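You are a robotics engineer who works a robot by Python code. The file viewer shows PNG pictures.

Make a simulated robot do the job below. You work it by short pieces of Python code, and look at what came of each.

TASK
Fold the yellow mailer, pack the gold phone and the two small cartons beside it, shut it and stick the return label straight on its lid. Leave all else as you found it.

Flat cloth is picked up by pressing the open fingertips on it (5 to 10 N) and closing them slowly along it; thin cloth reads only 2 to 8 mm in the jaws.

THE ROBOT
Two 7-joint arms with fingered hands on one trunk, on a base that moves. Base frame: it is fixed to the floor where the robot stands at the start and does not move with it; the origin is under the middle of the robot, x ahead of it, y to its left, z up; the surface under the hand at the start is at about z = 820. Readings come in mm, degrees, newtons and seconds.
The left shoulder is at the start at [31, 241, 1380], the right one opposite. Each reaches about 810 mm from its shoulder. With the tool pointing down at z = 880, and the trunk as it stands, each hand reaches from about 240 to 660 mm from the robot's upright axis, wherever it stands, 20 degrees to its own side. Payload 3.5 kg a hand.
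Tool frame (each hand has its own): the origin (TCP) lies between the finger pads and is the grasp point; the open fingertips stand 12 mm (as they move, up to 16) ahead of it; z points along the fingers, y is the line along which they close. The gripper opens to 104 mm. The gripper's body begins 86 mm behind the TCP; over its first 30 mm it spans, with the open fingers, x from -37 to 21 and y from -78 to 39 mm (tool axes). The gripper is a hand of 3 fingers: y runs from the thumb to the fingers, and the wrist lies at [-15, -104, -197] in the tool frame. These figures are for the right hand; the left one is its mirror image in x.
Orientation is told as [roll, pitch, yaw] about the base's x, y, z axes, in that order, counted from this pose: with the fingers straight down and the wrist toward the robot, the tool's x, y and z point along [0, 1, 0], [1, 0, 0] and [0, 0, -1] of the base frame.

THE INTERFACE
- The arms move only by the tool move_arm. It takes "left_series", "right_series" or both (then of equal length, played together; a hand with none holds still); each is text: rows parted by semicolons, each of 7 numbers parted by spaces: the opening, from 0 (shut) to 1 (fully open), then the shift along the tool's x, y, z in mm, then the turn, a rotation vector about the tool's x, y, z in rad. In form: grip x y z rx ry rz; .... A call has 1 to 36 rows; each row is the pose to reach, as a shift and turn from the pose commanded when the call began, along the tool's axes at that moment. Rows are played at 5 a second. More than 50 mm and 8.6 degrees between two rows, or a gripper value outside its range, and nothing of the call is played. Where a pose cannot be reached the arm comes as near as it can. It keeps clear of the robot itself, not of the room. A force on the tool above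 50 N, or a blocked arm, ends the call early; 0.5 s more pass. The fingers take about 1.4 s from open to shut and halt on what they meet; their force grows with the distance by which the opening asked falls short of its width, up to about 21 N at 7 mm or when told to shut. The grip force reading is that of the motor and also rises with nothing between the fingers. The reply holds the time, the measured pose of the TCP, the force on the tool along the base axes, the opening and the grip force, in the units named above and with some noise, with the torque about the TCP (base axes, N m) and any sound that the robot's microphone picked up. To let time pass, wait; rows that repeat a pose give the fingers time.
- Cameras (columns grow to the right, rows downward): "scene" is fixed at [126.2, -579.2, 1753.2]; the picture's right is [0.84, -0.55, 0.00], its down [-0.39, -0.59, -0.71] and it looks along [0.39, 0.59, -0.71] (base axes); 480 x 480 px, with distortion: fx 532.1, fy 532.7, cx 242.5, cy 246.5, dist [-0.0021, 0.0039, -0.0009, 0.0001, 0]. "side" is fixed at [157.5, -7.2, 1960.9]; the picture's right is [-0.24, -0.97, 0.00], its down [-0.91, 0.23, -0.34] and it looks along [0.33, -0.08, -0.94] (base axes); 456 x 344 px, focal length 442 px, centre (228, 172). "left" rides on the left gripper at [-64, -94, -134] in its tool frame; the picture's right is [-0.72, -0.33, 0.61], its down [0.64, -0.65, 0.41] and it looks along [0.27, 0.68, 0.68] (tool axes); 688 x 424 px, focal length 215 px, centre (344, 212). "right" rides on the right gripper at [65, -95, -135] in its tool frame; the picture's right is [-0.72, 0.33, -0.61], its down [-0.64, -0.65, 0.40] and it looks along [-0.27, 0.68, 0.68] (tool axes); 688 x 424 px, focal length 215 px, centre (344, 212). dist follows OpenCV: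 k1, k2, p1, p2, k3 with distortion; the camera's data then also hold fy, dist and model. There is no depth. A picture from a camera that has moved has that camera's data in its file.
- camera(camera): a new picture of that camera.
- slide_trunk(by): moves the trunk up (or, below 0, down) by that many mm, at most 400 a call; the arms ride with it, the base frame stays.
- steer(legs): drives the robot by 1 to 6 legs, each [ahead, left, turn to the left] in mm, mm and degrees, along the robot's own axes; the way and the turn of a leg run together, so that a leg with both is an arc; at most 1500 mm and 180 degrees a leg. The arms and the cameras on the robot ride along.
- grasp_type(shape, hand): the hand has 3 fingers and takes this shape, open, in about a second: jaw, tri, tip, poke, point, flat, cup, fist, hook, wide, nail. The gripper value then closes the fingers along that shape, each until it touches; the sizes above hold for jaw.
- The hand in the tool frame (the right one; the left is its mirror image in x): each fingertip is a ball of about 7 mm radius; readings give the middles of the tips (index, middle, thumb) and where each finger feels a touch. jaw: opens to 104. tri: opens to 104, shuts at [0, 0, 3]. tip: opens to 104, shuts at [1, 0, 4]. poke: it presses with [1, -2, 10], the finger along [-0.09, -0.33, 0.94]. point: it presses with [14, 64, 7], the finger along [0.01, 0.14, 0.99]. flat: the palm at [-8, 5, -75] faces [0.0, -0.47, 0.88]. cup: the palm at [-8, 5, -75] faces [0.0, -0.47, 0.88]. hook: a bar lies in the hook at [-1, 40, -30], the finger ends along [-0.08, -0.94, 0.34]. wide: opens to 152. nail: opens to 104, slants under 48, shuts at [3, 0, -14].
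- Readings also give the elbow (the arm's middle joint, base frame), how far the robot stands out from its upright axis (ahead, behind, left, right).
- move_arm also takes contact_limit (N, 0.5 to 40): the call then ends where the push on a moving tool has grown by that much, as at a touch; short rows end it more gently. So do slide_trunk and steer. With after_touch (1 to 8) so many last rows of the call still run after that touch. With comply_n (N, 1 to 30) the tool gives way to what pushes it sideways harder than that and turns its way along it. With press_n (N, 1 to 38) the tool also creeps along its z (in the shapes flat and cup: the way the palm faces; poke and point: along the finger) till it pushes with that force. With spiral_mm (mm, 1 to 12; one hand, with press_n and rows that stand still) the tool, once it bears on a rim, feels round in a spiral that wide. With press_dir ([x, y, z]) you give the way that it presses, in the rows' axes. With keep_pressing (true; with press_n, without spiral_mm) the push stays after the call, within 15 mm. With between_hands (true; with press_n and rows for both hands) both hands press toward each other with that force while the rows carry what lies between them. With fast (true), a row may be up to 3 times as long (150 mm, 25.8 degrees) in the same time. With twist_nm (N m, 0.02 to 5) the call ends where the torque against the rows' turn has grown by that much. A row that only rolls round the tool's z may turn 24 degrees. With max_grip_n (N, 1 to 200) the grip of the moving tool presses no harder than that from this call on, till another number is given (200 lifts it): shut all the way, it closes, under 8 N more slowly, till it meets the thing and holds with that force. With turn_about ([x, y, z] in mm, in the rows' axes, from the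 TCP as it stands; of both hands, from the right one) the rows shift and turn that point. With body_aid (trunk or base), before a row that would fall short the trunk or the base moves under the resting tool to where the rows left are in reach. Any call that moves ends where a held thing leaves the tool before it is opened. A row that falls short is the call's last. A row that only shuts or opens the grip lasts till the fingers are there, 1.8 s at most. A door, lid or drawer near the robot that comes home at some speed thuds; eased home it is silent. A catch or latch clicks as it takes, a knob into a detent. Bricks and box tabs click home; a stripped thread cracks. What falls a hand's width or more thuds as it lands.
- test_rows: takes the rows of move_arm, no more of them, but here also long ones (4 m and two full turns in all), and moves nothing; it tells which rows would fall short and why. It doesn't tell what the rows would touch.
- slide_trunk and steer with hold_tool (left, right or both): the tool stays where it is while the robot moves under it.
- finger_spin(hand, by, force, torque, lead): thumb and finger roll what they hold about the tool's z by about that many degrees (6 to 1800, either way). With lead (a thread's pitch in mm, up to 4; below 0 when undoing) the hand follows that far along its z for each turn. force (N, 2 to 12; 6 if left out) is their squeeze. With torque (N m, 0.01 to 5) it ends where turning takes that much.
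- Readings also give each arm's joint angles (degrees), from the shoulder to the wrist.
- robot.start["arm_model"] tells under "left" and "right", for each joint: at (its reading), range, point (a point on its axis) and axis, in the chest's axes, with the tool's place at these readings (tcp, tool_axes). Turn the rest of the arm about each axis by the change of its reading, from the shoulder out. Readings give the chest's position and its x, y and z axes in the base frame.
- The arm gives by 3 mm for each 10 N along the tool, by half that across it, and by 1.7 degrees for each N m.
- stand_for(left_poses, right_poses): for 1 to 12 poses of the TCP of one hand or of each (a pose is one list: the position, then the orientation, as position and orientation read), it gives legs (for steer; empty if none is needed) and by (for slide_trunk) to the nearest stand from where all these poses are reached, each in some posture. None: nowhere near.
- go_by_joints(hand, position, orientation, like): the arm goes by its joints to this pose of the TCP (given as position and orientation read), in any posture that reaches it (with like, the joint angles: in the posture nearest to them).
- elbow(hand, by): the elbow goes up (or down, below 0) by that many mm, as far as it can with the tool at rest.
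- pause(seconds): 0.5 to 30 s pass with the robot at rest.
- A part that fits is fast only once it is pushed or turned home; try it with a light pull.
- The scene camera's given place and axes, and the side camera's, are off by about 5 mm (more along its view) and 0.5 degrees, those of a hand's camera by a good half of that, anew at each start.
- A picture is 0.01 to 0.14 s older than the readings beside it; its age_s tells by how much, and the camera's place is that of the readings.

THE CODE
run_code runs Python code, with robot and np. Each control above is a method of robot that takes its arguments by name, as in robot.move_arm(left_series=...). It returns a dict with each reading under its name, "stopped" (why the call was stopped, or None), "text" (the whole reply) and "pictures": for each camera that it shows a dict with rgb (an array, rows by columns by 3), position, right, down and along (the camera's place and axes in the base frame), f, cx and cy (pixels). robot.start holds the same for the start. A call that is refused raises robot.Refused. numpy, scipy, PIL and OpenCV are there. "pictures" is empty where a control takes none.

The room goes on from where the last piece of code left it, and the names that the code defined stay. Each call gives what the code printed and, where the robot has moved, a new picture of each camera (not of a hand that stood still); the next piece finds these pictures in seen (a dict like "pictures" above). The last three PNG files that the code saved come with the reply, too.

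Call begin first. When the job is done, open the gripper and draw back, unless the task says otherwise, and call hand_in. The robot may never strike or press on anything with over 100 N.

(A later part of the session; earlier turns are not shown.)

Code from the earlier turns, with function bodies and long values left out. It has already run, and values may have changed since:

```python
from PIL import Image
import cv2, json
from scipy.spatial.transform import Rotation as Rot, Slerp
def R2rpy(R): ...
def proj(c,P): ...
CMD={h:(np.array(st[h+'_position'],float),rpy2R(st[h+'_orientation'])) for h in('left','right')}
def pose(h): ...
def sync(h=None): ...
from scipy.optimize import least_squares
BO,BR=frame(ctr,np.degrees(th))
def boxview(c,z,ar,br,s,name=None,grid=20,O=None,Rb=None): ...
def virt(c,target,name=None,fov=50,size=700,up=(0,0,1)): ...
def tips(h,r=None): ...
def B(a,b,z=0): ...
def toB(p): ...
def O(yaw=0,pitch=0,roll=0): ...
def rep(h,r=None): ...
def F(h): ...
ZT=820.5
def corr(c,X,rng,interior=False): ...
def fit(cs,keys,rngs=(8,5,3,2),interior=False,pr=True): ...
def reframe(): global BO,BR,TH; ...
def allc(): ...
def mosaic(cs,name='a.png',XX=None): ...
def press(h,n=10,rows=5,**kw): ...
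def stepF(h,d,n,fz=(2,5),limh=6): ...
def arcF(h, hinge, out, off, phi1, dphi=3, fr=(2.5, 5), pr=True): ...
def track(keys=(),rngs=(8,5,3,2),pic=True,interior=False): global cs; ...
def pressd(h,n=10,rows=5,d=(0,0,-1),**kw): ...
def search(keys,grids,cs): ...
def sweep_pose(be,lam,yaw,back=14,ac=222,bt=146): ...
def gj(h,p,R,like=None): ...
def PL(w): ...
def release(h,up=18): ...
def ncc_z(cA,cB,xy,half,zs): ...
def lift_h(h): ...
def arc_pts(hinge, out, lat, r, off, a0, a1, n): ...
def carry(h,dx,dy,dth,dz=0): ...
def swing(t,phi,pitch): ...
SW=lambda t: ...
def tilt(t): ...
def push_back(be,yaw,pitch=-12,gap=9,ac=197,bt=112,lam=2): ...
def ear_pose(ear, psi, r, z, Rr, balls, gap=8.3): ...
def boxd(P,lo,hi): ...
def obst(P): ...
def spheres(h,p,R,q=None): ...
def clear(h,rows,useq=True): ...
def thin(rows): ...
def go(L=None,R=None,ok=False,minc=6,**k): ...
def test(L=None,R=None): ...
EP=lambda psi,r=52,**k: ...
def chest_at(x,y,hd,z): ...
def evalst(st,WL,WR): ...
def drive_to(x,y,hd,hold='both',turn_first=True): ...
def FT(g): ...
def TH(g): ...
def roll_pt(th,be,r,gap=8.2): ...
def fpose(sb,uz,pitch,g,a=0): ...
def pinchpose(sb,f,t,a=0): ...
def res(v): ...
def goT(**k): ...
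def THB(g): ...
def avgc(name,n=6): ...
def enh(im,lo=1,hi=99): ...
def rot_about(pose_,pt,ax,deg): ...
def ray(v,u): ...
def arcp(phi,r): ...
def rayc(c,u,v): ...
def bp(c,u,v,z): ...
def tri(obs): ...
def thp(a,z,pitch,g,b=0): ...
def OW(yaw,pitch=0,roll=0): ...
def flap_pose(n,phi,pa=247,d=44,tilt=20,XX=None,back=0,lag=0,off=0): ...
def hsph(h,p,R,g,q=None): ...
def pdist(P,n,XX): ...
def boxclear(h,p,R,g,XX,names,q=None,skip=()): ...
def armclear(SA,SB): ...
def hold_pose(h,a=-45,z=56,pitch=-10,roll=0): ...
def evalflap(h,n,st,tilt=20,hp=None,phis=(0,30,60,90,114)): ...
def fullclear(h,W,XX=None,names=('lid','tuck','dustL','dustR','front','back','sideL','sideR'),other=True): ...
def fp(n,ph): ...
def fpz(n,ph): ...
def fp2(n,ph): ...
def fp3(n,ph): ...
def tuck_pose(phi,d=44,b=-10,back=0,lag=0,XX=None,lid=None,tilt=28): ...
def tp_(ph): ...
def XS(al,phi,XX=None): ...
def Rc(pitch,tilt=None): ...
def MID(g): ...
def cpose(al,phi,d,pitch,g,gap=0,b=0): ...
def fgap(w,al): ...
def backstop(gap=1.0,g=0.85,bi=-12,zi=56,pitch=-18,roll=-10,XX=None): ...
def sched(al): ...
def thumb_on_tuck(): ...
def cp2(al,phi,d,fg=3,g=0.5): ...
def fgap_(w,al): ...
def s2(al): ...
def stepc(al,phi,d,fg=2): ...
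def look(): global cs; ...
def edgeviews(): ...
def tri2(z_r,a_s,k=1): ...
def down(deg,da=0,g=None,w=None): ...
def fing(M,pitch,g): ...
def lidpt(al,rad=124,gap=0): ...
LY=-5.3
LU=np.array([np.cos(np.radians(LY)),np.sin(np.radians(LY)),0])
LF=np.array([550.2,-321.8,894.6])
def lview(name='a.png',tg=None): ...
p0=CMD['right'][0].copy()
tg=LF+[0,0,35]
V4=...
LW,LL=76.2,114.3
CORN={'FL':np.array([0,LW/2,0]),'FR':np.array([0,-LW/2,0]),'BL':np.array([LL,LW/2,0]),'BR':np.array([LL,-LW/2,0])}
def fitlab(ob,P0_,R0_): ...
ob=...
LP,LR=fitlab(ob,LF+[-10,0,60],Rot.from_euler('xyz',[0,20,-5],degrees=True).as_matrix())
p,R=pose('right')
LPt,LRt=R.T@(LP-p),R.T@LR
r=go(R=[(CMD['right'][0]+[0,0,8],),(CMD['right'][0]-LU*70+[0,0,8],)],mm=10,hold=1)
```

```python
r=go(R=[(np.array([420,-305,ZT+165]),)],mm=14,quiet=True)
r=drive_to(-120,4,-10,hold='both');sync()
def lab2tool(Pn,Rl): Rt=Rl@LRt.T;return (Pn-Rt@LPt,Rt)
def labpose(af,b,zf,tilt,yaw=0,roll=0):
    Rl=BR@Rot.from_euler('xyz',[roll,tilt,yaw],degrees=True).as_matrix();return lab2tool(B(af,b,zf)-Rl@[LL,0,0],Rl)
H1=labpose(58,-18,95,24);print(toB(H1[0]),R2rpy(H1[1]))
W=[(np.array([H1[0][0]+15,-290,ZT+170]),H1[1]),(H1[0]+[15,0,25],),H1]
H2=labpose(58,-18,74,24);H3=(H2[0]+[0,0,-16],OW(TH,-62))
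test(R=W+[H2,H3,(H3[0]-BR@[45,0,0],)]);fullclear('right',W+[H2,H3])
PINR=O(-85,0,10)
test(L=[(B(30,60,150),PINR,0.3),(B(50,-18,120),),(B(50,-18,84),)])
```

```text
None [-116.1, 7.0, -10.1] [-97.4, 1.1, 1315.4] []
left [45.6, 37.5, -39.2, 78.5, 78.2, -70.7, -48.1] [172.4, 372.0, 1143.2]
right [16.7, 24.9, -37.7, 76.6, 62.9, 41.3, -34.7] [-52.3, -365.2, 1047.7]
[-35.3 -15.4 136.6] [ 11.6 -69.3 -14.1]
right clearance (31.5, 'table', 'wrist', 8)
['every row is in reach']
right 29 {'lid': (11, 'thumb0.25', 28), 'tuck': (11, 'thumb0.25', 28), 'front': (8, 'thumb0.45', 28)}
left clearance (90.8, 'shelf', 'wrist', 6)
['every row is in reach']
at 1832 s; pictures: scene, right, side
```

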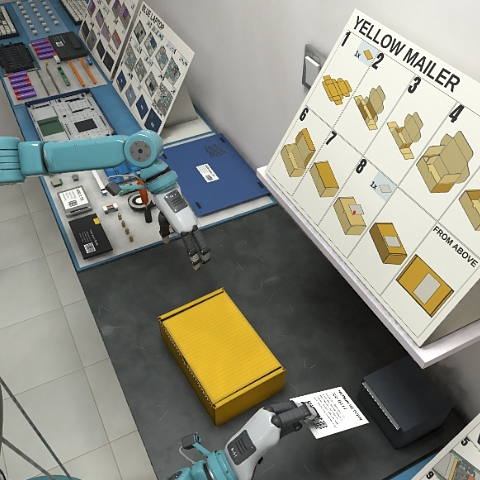

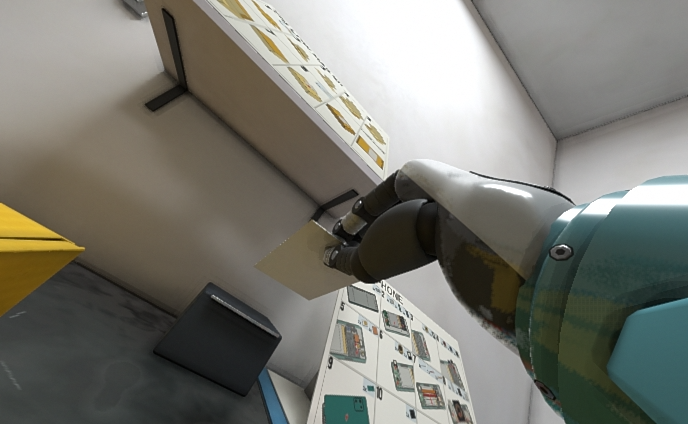

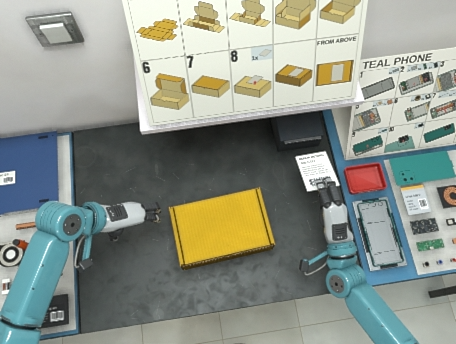

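```python
r=go(R=W,L=[(B(45,130,135),O(-85,0,5),0.3)],mm=14,deg=4,hold=2);print(r.get('right_touch'))
def labviews(zf,name='a.png'):
    global C4
    C4=[avgc('right',2),avgc('left',2),avgc('scene',4),avgc('side',4)]
    tg=B(5,-18,zf+20)
    V=[virt(c,tg,None,fov=np.degrees(2*np.arctan(w/np.linalg.norm(c['position']-tg))),size=750,up=up) for c,w,up in zip(C4,(90,100,130,130),((0,0,1),(0,0,1),(0,0,1),BR[:,0]))]
    p,R=pose('right');Pn,Rl=p+R@LPt,R@LRt
    ims=[]
    for v in V:
        im=v['rgb'].copy()
        for k in CORN:
            u=proj(v,Pn+Rl@CORN[k]);cv2.circle(im,(int(u[0]),int(u[1])),2,(255,0,0),-1)
        ims.append(im)
    Image.fromarray(np.vstack([np.hstack(ims[:2]),np.hstack(ims[2:])])).save(name);return V
V4=labviews(95)
```

```text
t 1838.1 stopped None
  left [454.2, 68.8, 956.1] [5.0, 0.1, -86.3] F [0.1, -0.6, -0.8] op 30.5 gf 0.1
  right [369.1, -74.4, 958.4] [11.2, -69.2, -13.8] F [0.0, 0.6, 0.5] op 0.2 gf 10.4
[[6.6, -0.9, 3.4], [-10.2, 0.2, 2.1], [1.3, -0.4, 2.2]]
at 1838 s; pictures: scene, right, left, side, a.png
```

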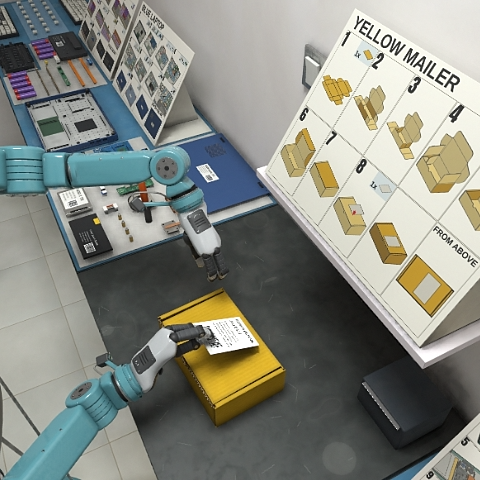

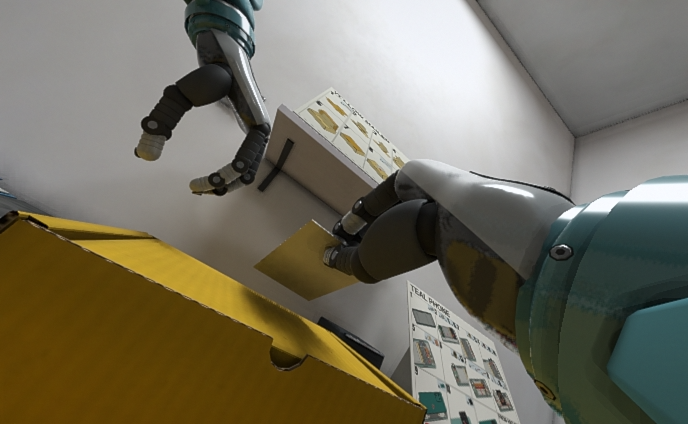

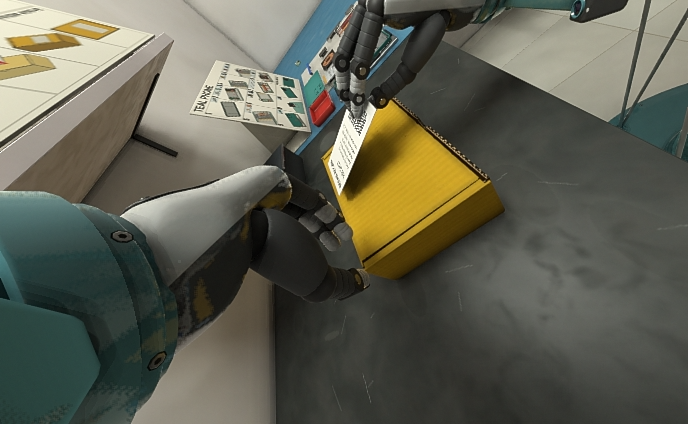

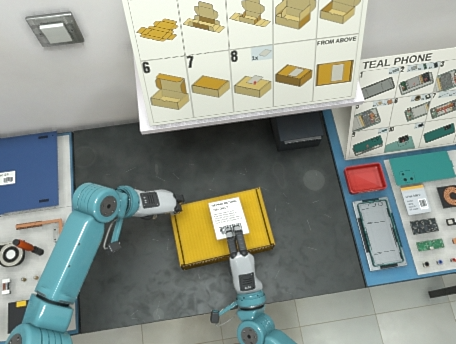

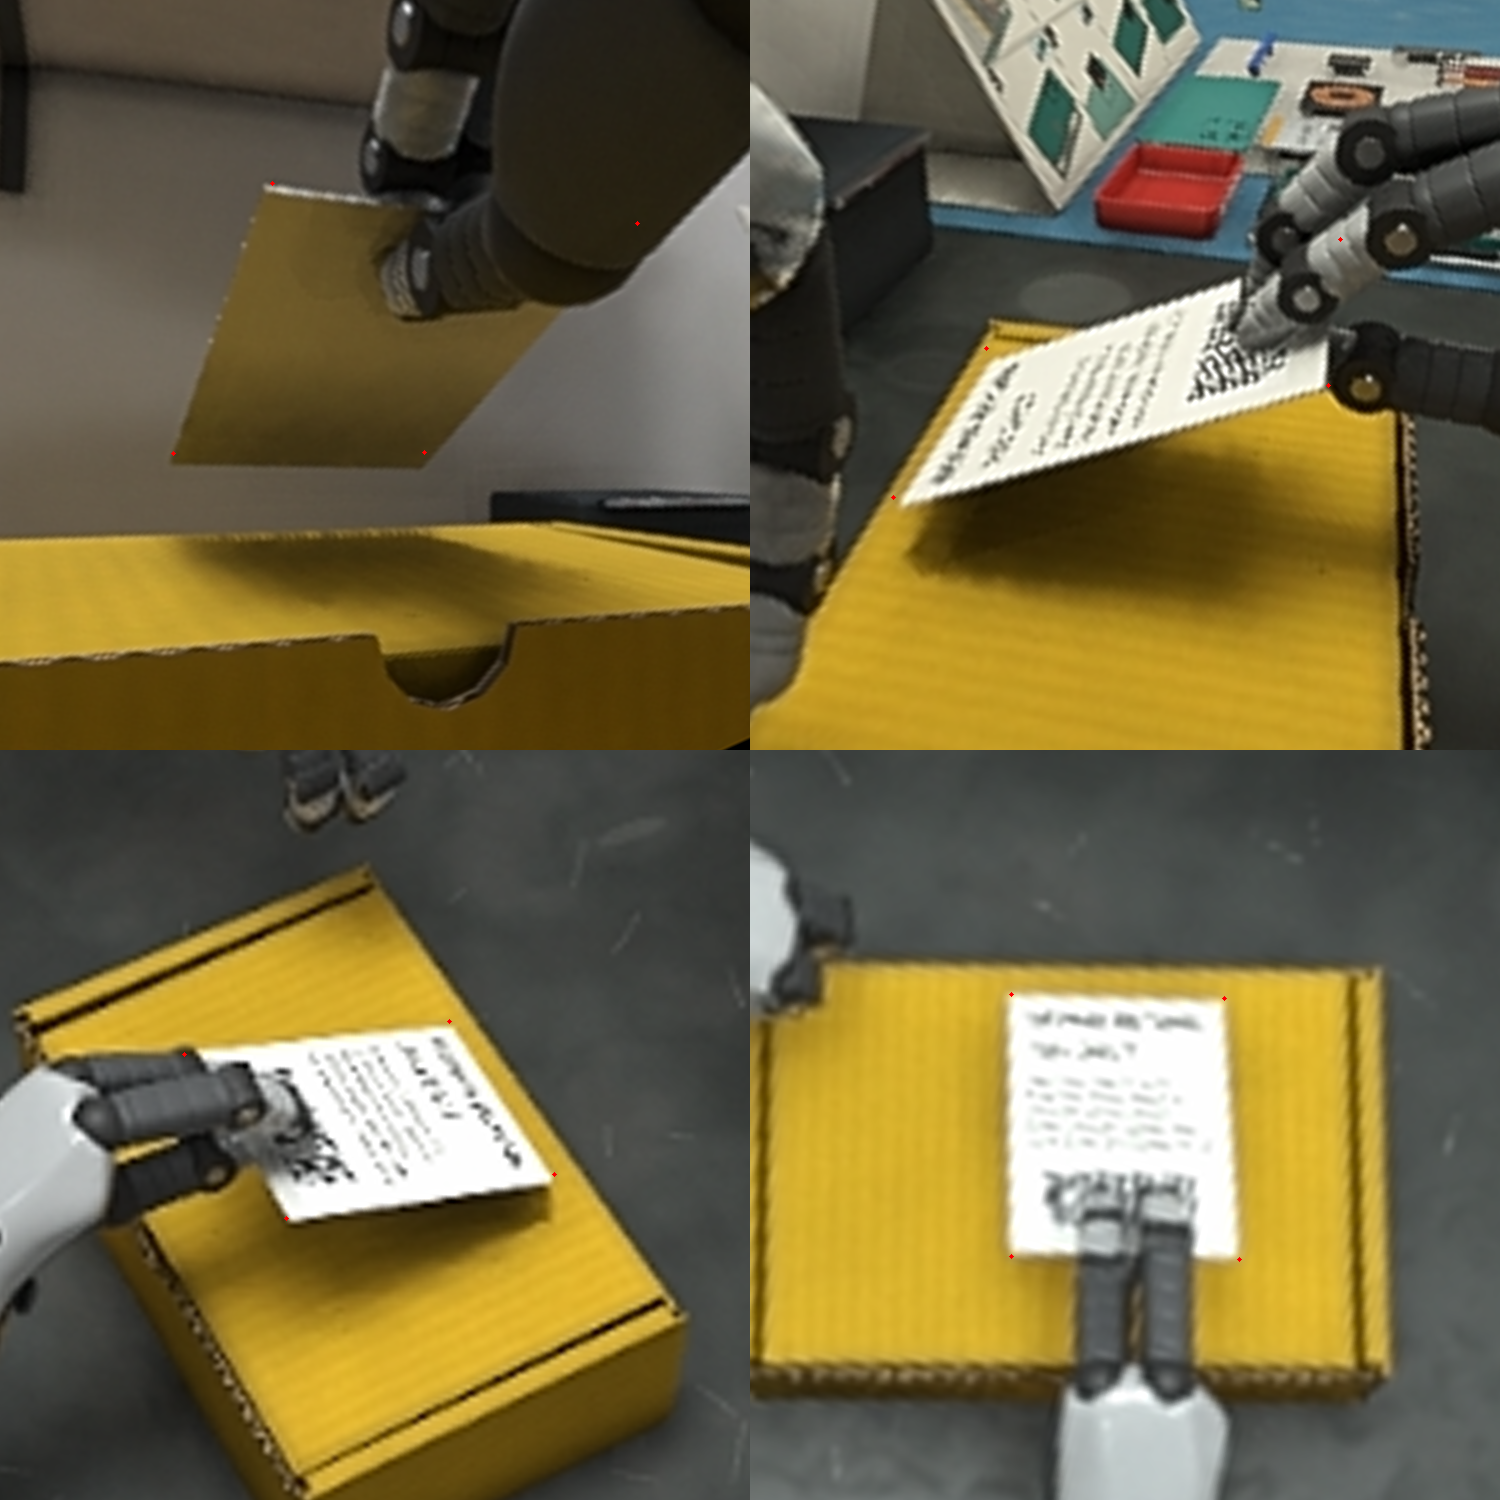

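```python
ob=[(V4[0],'FL',(265,185),1),(V4[0],'BL',(171,463),1),(V4[0],'BR',(425,467),1),(V4[1],'BL',(151,506),1),(V4[1],'FL',(579,387),1),(V4[1],'BR',(242,360),1),
(V4[2],'BL',(451,276),.7),(V4[2],'BR',(553,433),.7),(V4[2],'FR',(286,472),.7),(V4[3],'BL',(257,243),.6),(V4[3],'BR',(473,249),.6),(V4[3],'FL',(258,507),.6),(V4[3],'FR',(490,512),.6)]
p,R=pose('right')
LP,LR=fitlab(ob,p+R@LPt,R@LRt)
LPt,LRt=R.T@(LP-p),R.T@LR
print('near',toB(LP),'far',toB(LP+LR@[LL,0,0]),Rot.from_matrix(BR.T@LR).as_euler('xyz',degrees=True))
Image.fromarray(np.vstack([np.hstack([boxview(c,ZT+72,(-95,95),(-130,130),3.4) for c in C4[2:]]),np.hstack([boxview(C4[1],ZT+72,(-95,95),(-130,130),3.4)]*2)])).save('a.png')
```

```text
res [0.8 0.4 0.4 1.2 0.7 0.5 0.9 0.7 0.3 1.3 1.3 0.6 0.5]
near [-47.5 -16.1 141.6] far [ 55.9 -16.3  92.9] [ 1.1 25.2 -0.1]
at 1838 s; pictures: a.png
```

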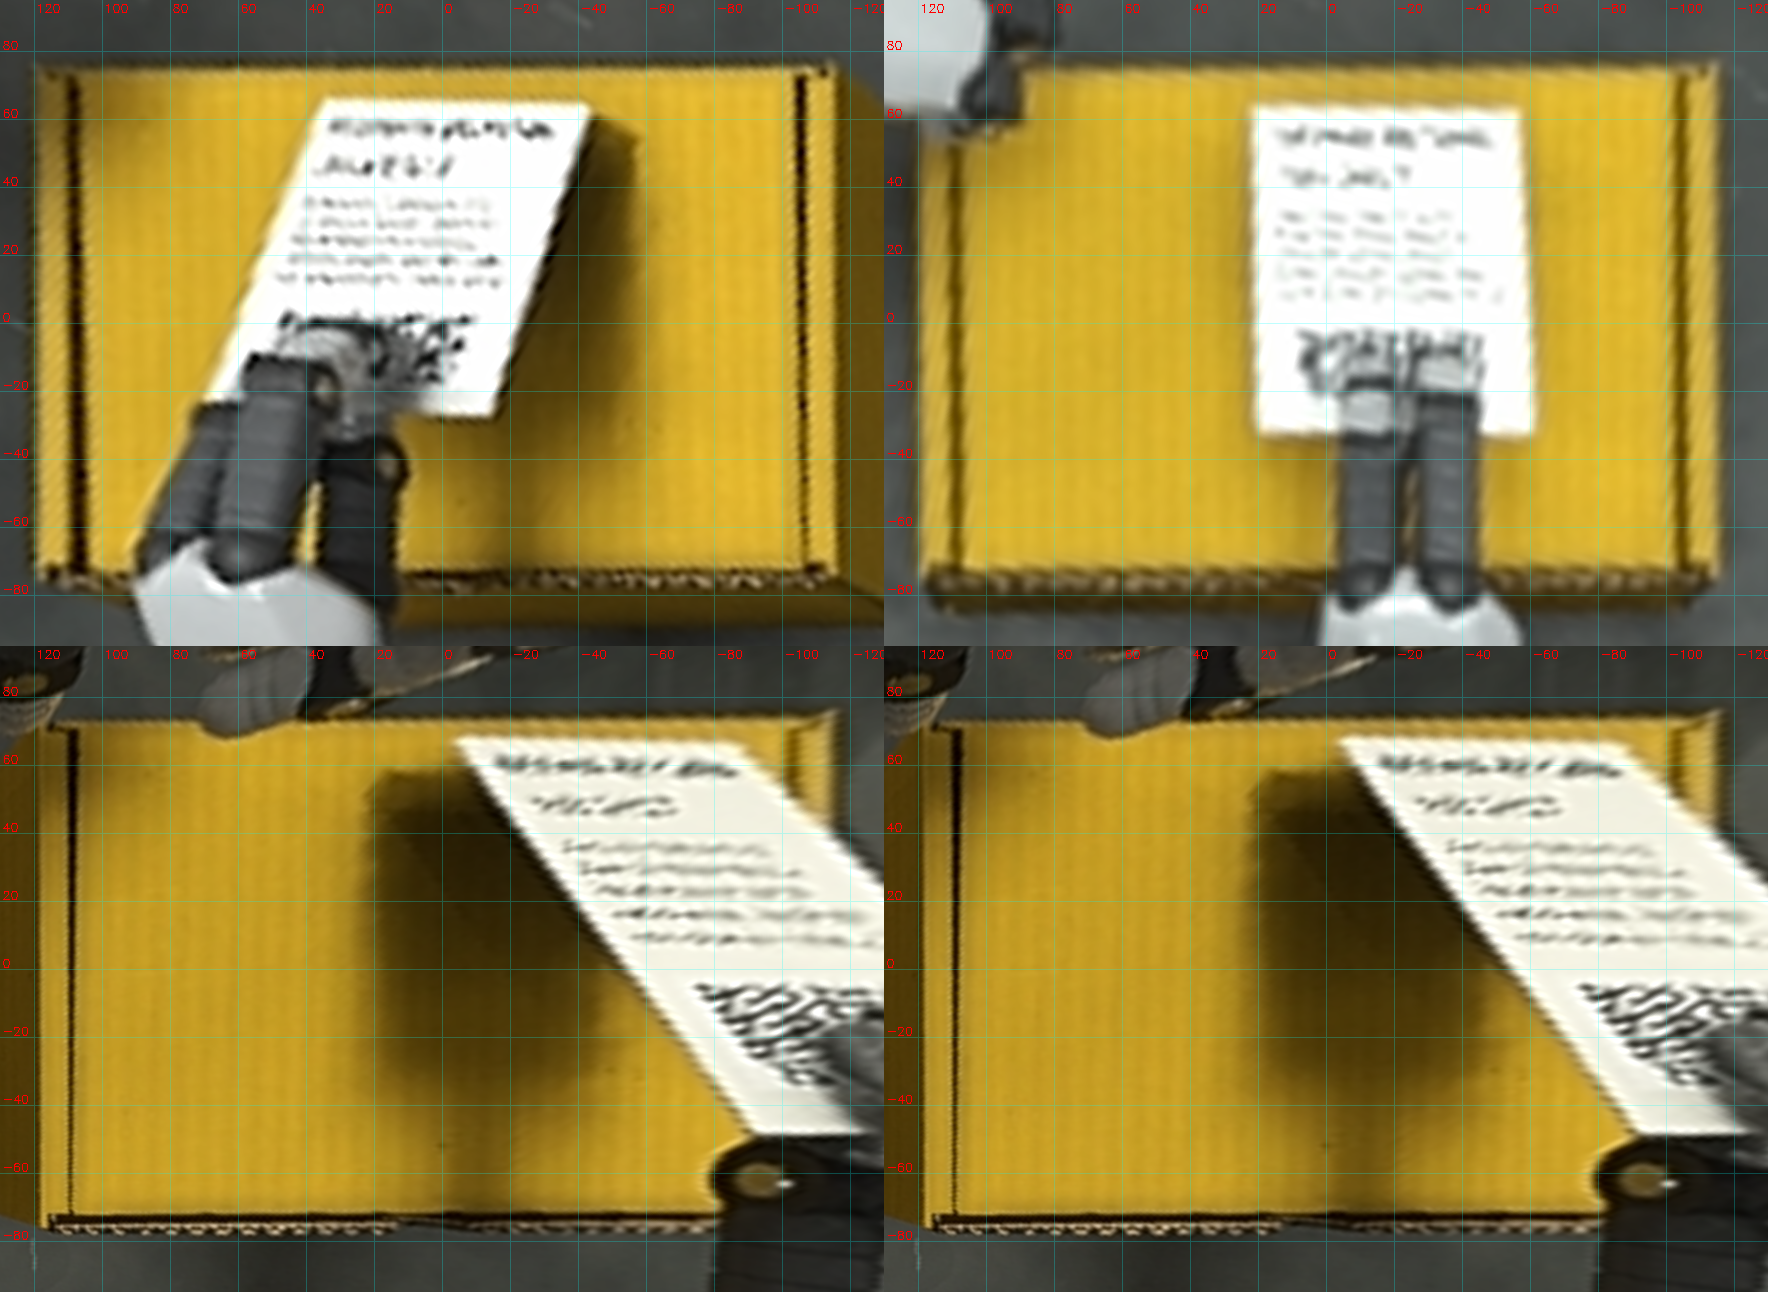

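```python
sync('right')
pm,Rm=pose('right')
H2=labpose(58.6,-16,78,25.2,0.2,0)
r=go(R=[H2],mm=4,hold=2,quiet=True);p,R=pose('right');print('far',toB(p+R@LPt+R@LRt@[LL,0,0]))
corr_=H2[0]-p;print(corr_)
H2=labpose(58.6,-16,73,25.2,0.2,0);H2=(H2[0]+corr_*0.7,H2[1])
r=goT(R=[H2],mm=2,hold=2,contact_limit=2.5,quiet=True);print(r.get('right_mean force'),r.get('right_touch'))
FE=B(58.6,-16,73);AXb=BR[:,1]
def lowered(dt,dp):
    pin=H2[0]+H2[1]@[0,0,2.5];pin2=rot_about((pin,H2[1]),FE,AXb,-dt)[0];Rn=Rot.from_rotvec(AXb*np.radians(dp)).as_matrix()@H2[1]
    return (pin2-Rn@[0,0,2.5],Rn)
print(toB(lowered(10,6)[0]),R2rpy(lowered(10,6)[1]));fullclear('right',[lowered(10,6)])
for k in(0.33,0.66,1.0):
    r=goT(R=[lowered(10*k,6*k)],mm=2,hold=2,contact_limit=3,quiet=True);print(k,r.get('right_mean force'),r.get('right_touch'),toB(r['right_position']))
    if r['stopped']: break
def lidviews(name='a.png'):
    global C4
    C4=[avgc('right',2),avgc('left',2),avgc('scene',4),avgc('side',4)]
    tg=B(5,-18,85)
    v=virt(C4[1],tg,None,fov=np.degrees(2*np.arctan(100/np.linalg.norm(C4[1]['position']-tg))),size=884)['rgb'][119:119+646]
    Image.fromarray(np.vstack([np.hstack([boxview(c,ZT+72.5,(-95,95),(-130,130),3.4) for c in C4[2:]]),np.hstack([boxview(C4[1],ZT+72.5,(-95,95),(-130,130),3.4),v])])).save(name)
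lidviews()
```

```text
far [ 58.8 -16.3  76.4]
[-0.2  1.   1.6]
[-0.07, -0.39, 0.12] [[6.1, -0.4, 3.6], [-10.4, -0.5, 2.1], [1.1, -0.9, 2.4]]
[-40.3 -13.4 103. ] [  6.3 -63.4  -8.5]
right 2 {'lid': (13, 'thumb0.25', 1), 'tuck': (13, 'thumb0.25', 1), 'front': (12, 'thumb0.45', 1)}
  !! right off by 3.0 mm 0.3 deg [ 1.  -2.9 -0.1]
0.33 [-0.11, -0.19, 0.15] [[5.9, -0.8, 2.5], [-10.7, -0.1, 2.9], [0.7, -1.0, 0.9]] [-35.3 -16.3 113.8]
0.66 [0.54, 0.34, 0.67] [[6.0, -0.7, 4.6], [-10.2, 0.6, 2.8], [1.1, -1.6, 0.7]] [-37.9 -15.5 108.8]
1.0 [0.05, 0.28, 0.49] [[5.8, -1.0, 4.0], [-10.1, 0.1, 4.3], [0.9, -2.9, 1.4]] [-38.2 -14.2 102.8]
at 1844 s; pictures: scene, right, side, a.png
```

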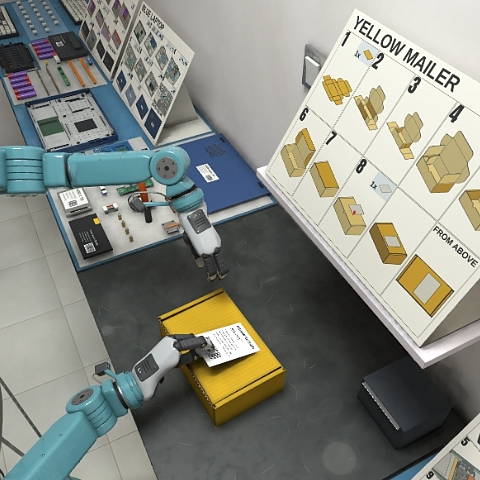

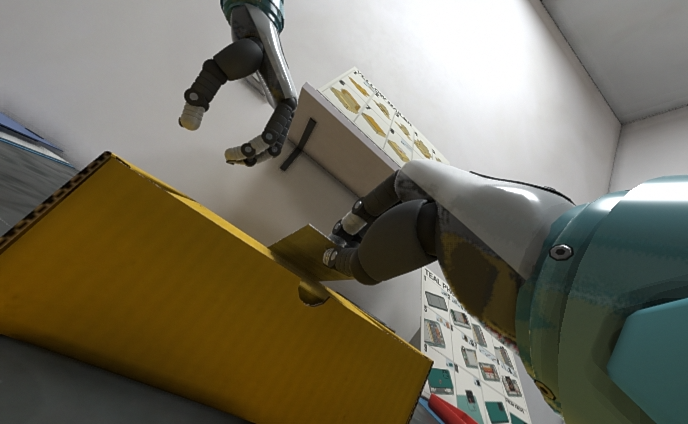

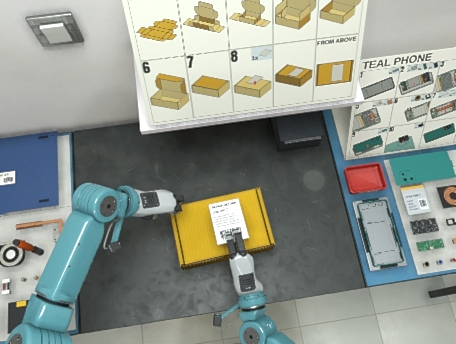

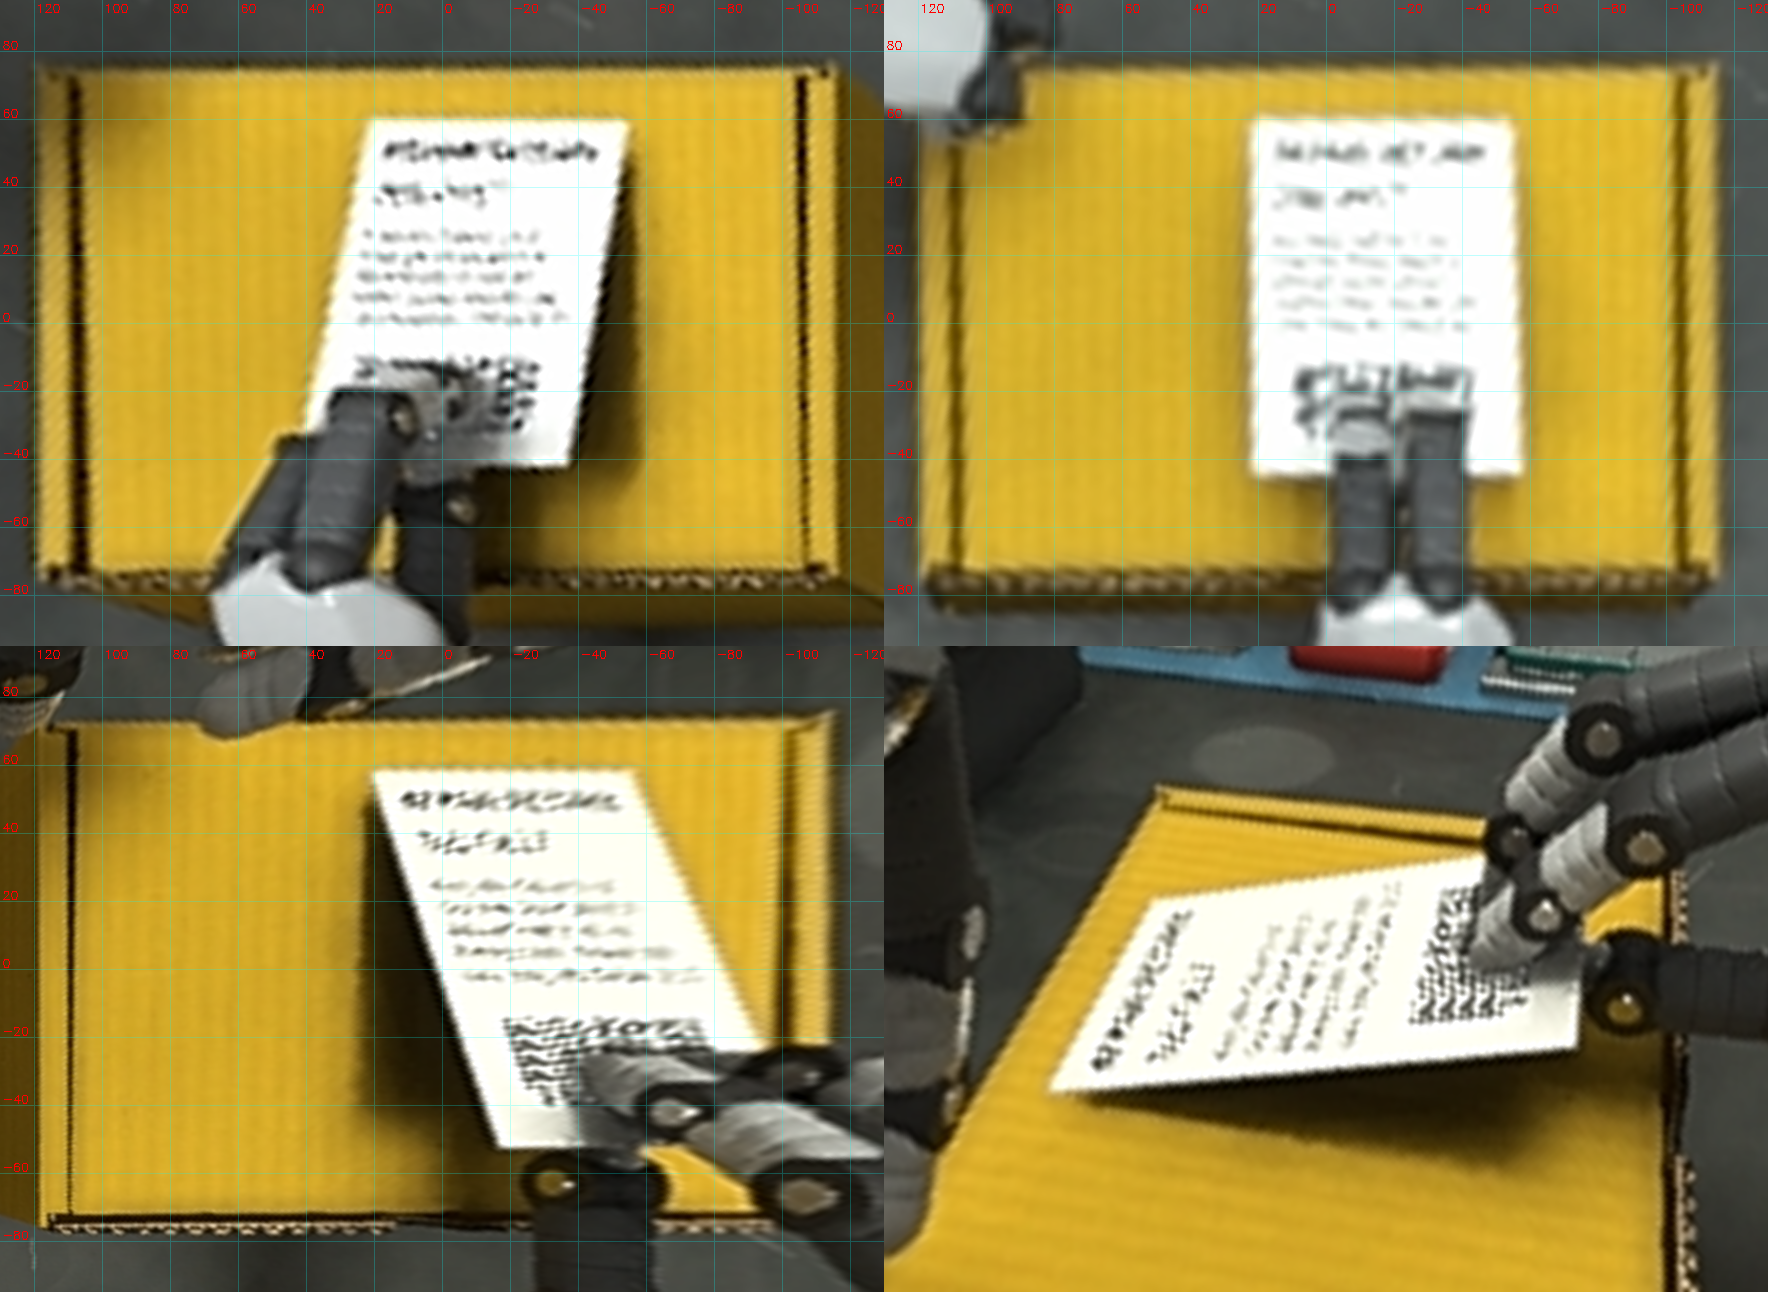

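```python
r=goT(R=[lowered(12.5,6)],mm=2,hold=2,contact_limit=3,quiet=True);print(r.get('right_mean force'),r.get('right_touch'),toB(r['right_position']))
gP=0.23;IDX=np.array([-6,7+52*gP,3.5]);best=None
for yaw in np.arange(-100,-70,0.25):
    for pit in(-1,0,1,2):
        Rn=O(yaw,pit,8);pn=B(52,-36,73+2+7)-Rn@IDX;t=toB(pn+Rn@THB(gP));e=abs(t[0]-52)+abs(t[2]-82)
        if best is None or e<best[0]: best=(e,pn,Rn)
PIN=(best[1],best[2]);print(toB(PIN[0]),R2rpy(PIN[1]),toB(PIN[0]+PIN[1]@THB(gP)))
W=[(PIN[0]+BR@[6,60,45],PIN[1],gP),(PIN[0]+[0,0,20],)]
fullclear('left',W+[PIN]);test(L=W+[PIN])
r=go(L=W,mm=14,hold=2,quiet=True);rep('left')
```

```text
[0.29, 0.18, -0.15] [[5.7, -1.6, 4.0], [-11.1, 0.1, 3.8], [0.7, -2.0, 2.1]] [-41.3 -13.4  99.5]
[ 54.6 -16.4  86. ] [  8.   -1.  -82.9] [52.   3.4 83.1]
left 16 {'lid': (2, 'fing0.00', 15), 'back': (5, 'fing0.00', 15)}
left clearance (83.5, 'shelf', 'cuff', 2)
['every row is in reach']
left tcp [ 55.1 -14.5 104.2] tips [[53.0, -33.9, 99.2], [69.4, -32.3, 102.3], [52.5, 5.6, 100.3]] F [ 0.4 -0.8 -0.5] op 25.8 {'left_mean force': [0.24, -0.1, -0.33]}
at 1848 s; pictures: scene, right, left, side
```

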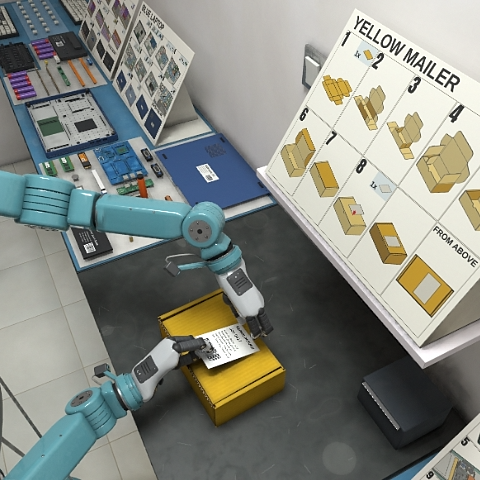

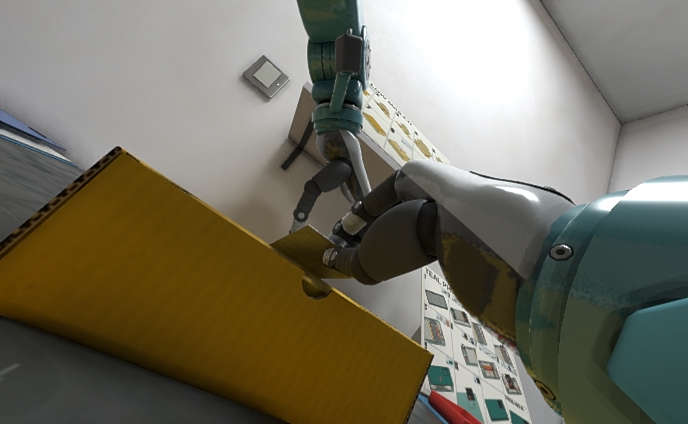

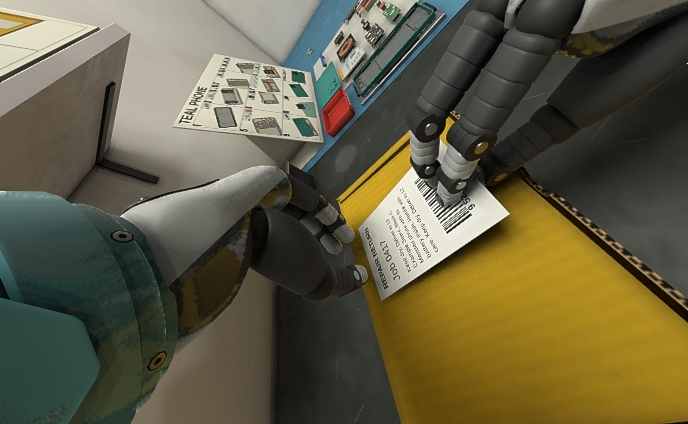

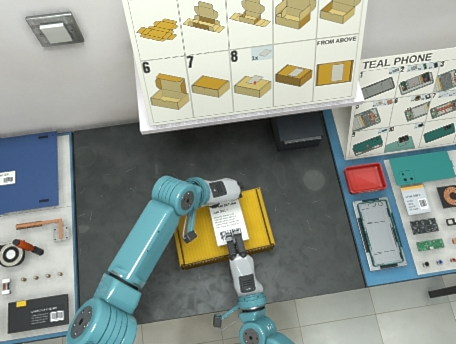

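```python
r=go(L=[(PIN[0]+BR@[-0.7,-1,8],)],mm=4,quiet=True)
r=goT(L=[(PIN[0]+BR@[-0.7,-1,-4],)],mm=1,contact_limit=2.0,quiet=True);rep('left')
r=pressd('left',2.2,6)
sync('right');p,R=CMD['right']
r=goT(R=[(p+R[:,1]*52*g,R,g) for g in(0.04,0.08,0.12,0.16)],hold=2,quiet=True);rep('right');rep('left')
lidviews()
```

```text
t 1851.5 stopped stopped in row 9 (left hand): the force on the tool changed by as much as was asked; the commanded pose now lies on the row's line, as far along as the tool got
  left [460.5, -79.4, 908.2] [8.3, -1.0, -82.8] F [0.1, -1.6, 1.5] op 20.1 gf 3.4
  >> ["stopped in row 9 (left hand): the force on the tool changed by as much as was asked; the commanded pose now lies on the row's line, as far along as the tool got"]
  >> ["stopped in row 9 (left hand): the force on the tool changed by as much as was asked; the commanded pose now lies on the row's line, as far along as the tool got"]
left tcp [ 55.1 -16.7  87.7] tips [[52.4, -34.5, 82.7], [69.0, -32.5, 85.2], [52.9, -2.6, 84.4]] F [ 0.1 -1.6  1.5] op 20.1 {'left_touch': [[-9.8, 17.8, 12.1], None, None]}
left tcp [ 55.6 -16.6  87.8] tips [[53.1, -36.0, 83.3], [70.1, -33.0, 85.3], [53.4, 3.4, 84.3]] F [0.7 0.5 2.5] op 25.6 {'left_mean force': [0.62, 0.38, 2.21], 'left_touch': [[-9.3, 20.3, 12.0], None, None]}
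right tcp [-38.2 -15.7 104.9] tips [[-27.4, -11.4, 116.6], [-28.3, -28.5, 117.4], [-43.3, -14.6, 86.5]] F [ 0.4 -0.7 -0.5] op 17.1 {'right_mean force': [-0.15, -0.09, -0.3]}
left tcp [ 54.9 -16.6  88. ] tips [[53.9, -37.7, 84.1], [69.4, -33.0, 85.5], [52.7, 3.4, 84.6]] F [0.3 0.1 1.7] op 23.4 {'left_mean force': [0.36, 0.11, 2.96], 'left_touch': [None, None, [-3.0, -24.0, 13.2]]}
at 1854 s; pictures: scene, right, left, side, a.png
```

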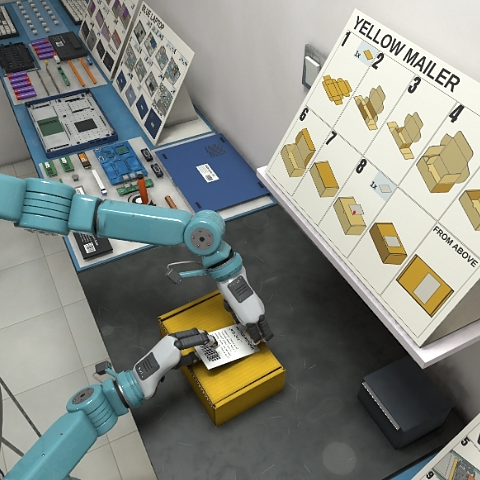

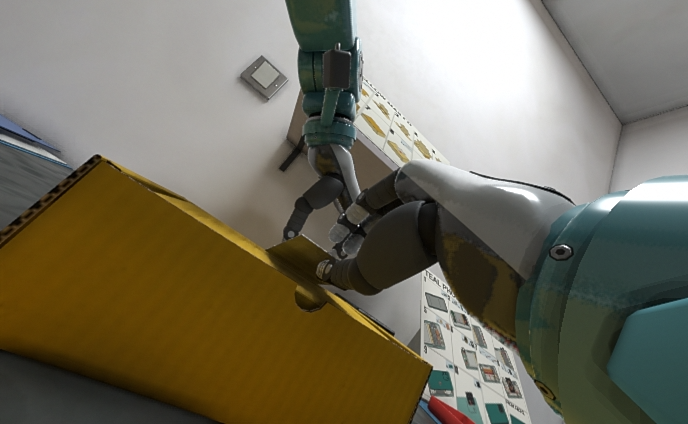

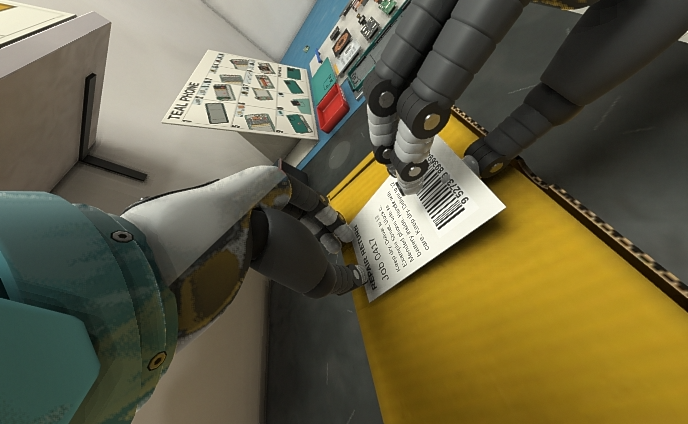

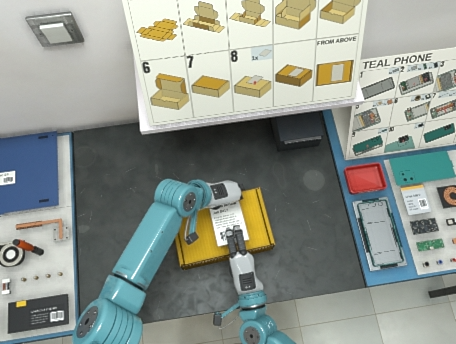

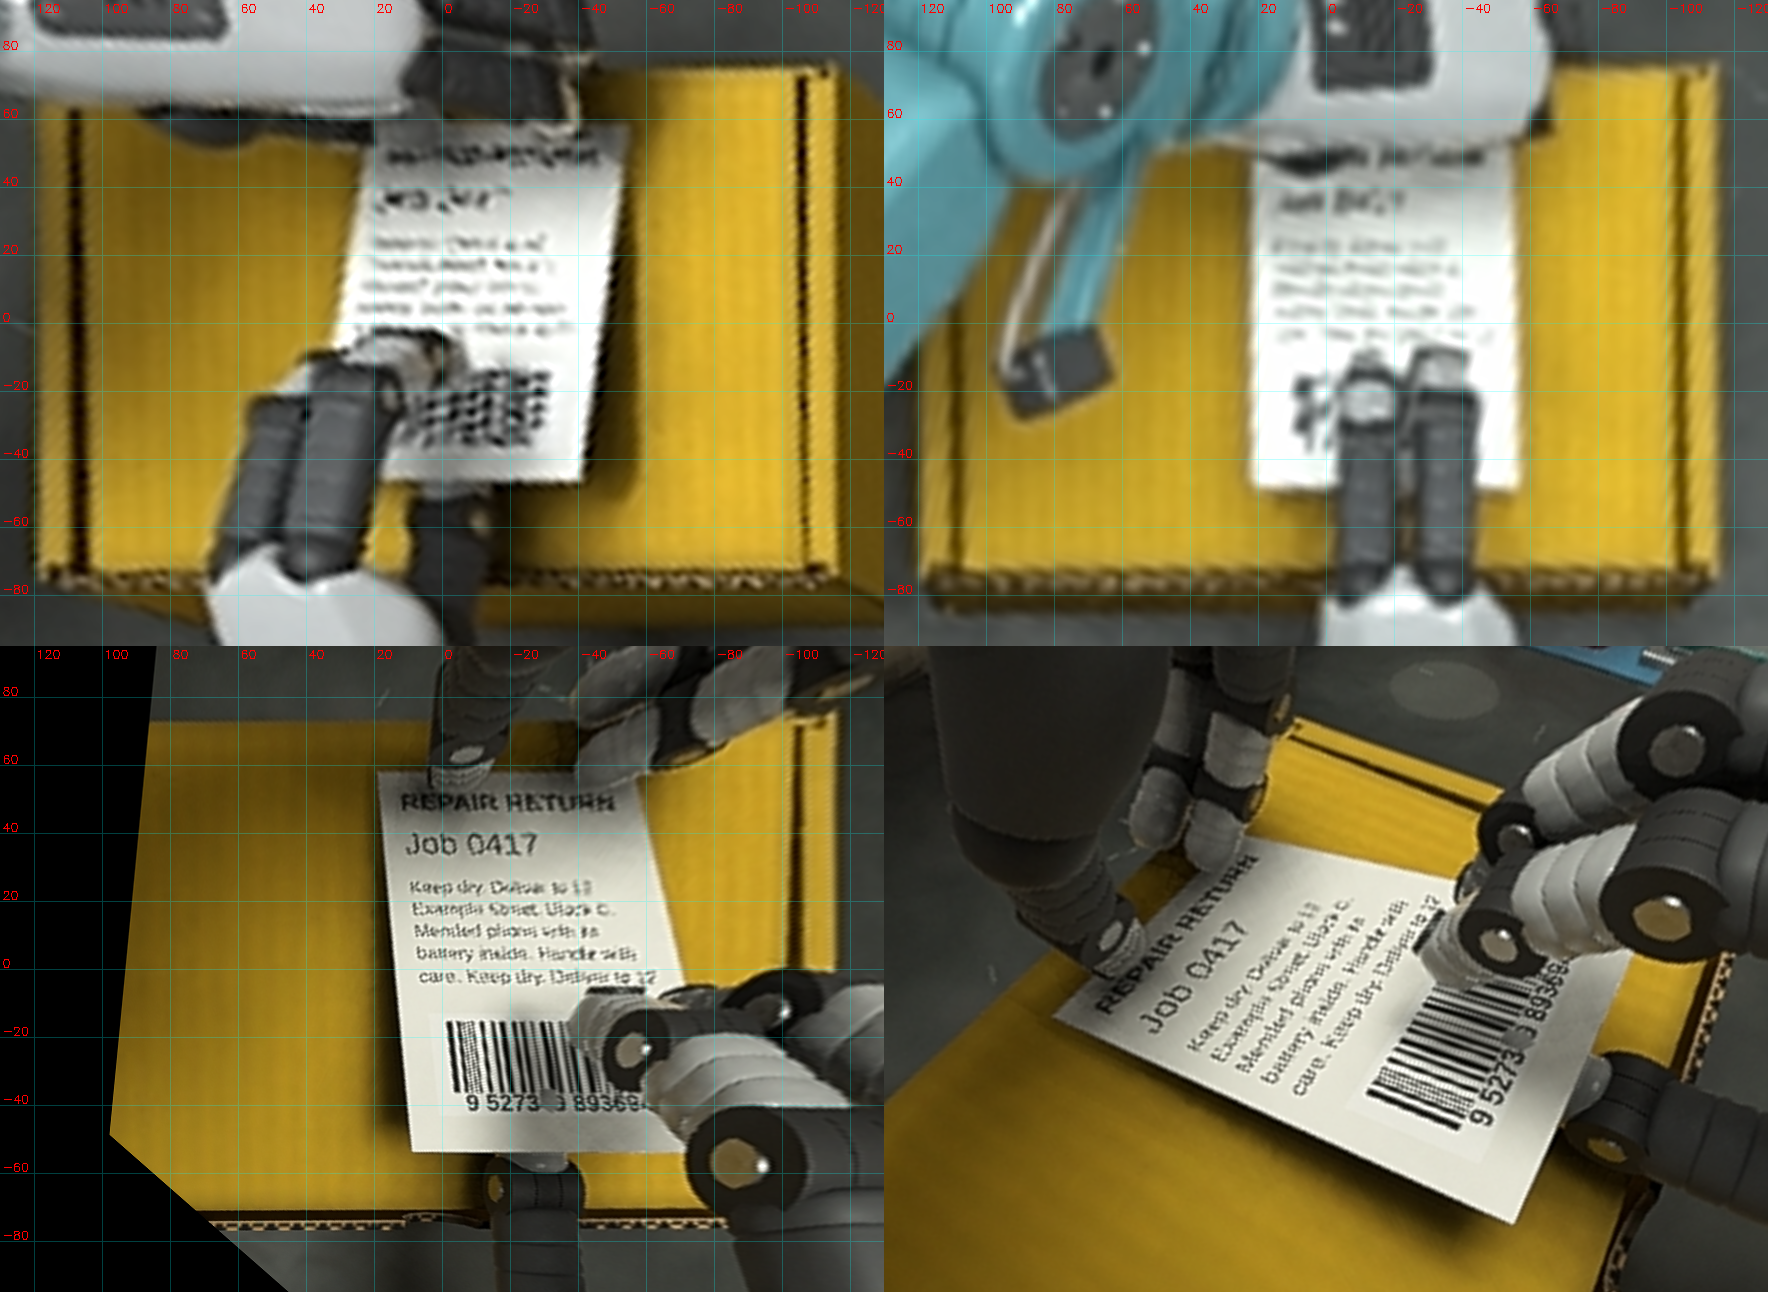

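```python
for i in range(5):
    r=goT(R=[(CMD['right'][0]+BR@[-6,0,0.1],)],mm=1.5,hold=1,quiet=True,contact_limit=4);print(F('right').round(1),F('left').round(1),r.get('right_touch'),r.get('left_touch'))
    if r['stopped']: break
lidviews()
```

```text
[-0.2  0.6  0.2] [-0.   0.8  1.5] None [[-10.0, 19.3, 12.5], None, [-2.9, -23.2, 11.2]]
[-0.   0.4 -0.3] [-0.1 -0.7  2.7] None [None, None, [-4.5, -23.0, 11.9]]
[-0.3  0.3 -0.5] [ 0.9 -0.3  2.8] None [[-9.8, 19.8, 12.3], None, [-2.7, -23.6, 11.1]]
[0.2 0.6 0. ] [-0.8 -0.6  0.8] None [[-10.4, 19.8, 11.9], None, [-3.1, -23.6, 12.5]]
[-0.4  0.6 -0.4] [ 0.3 -0.4  2.1] None [[-9.9, 19.5, 11.6], None, [-2.7, -24.0, 12.2]]
at 1862 s; pictures: scene, right, side, a.png
```

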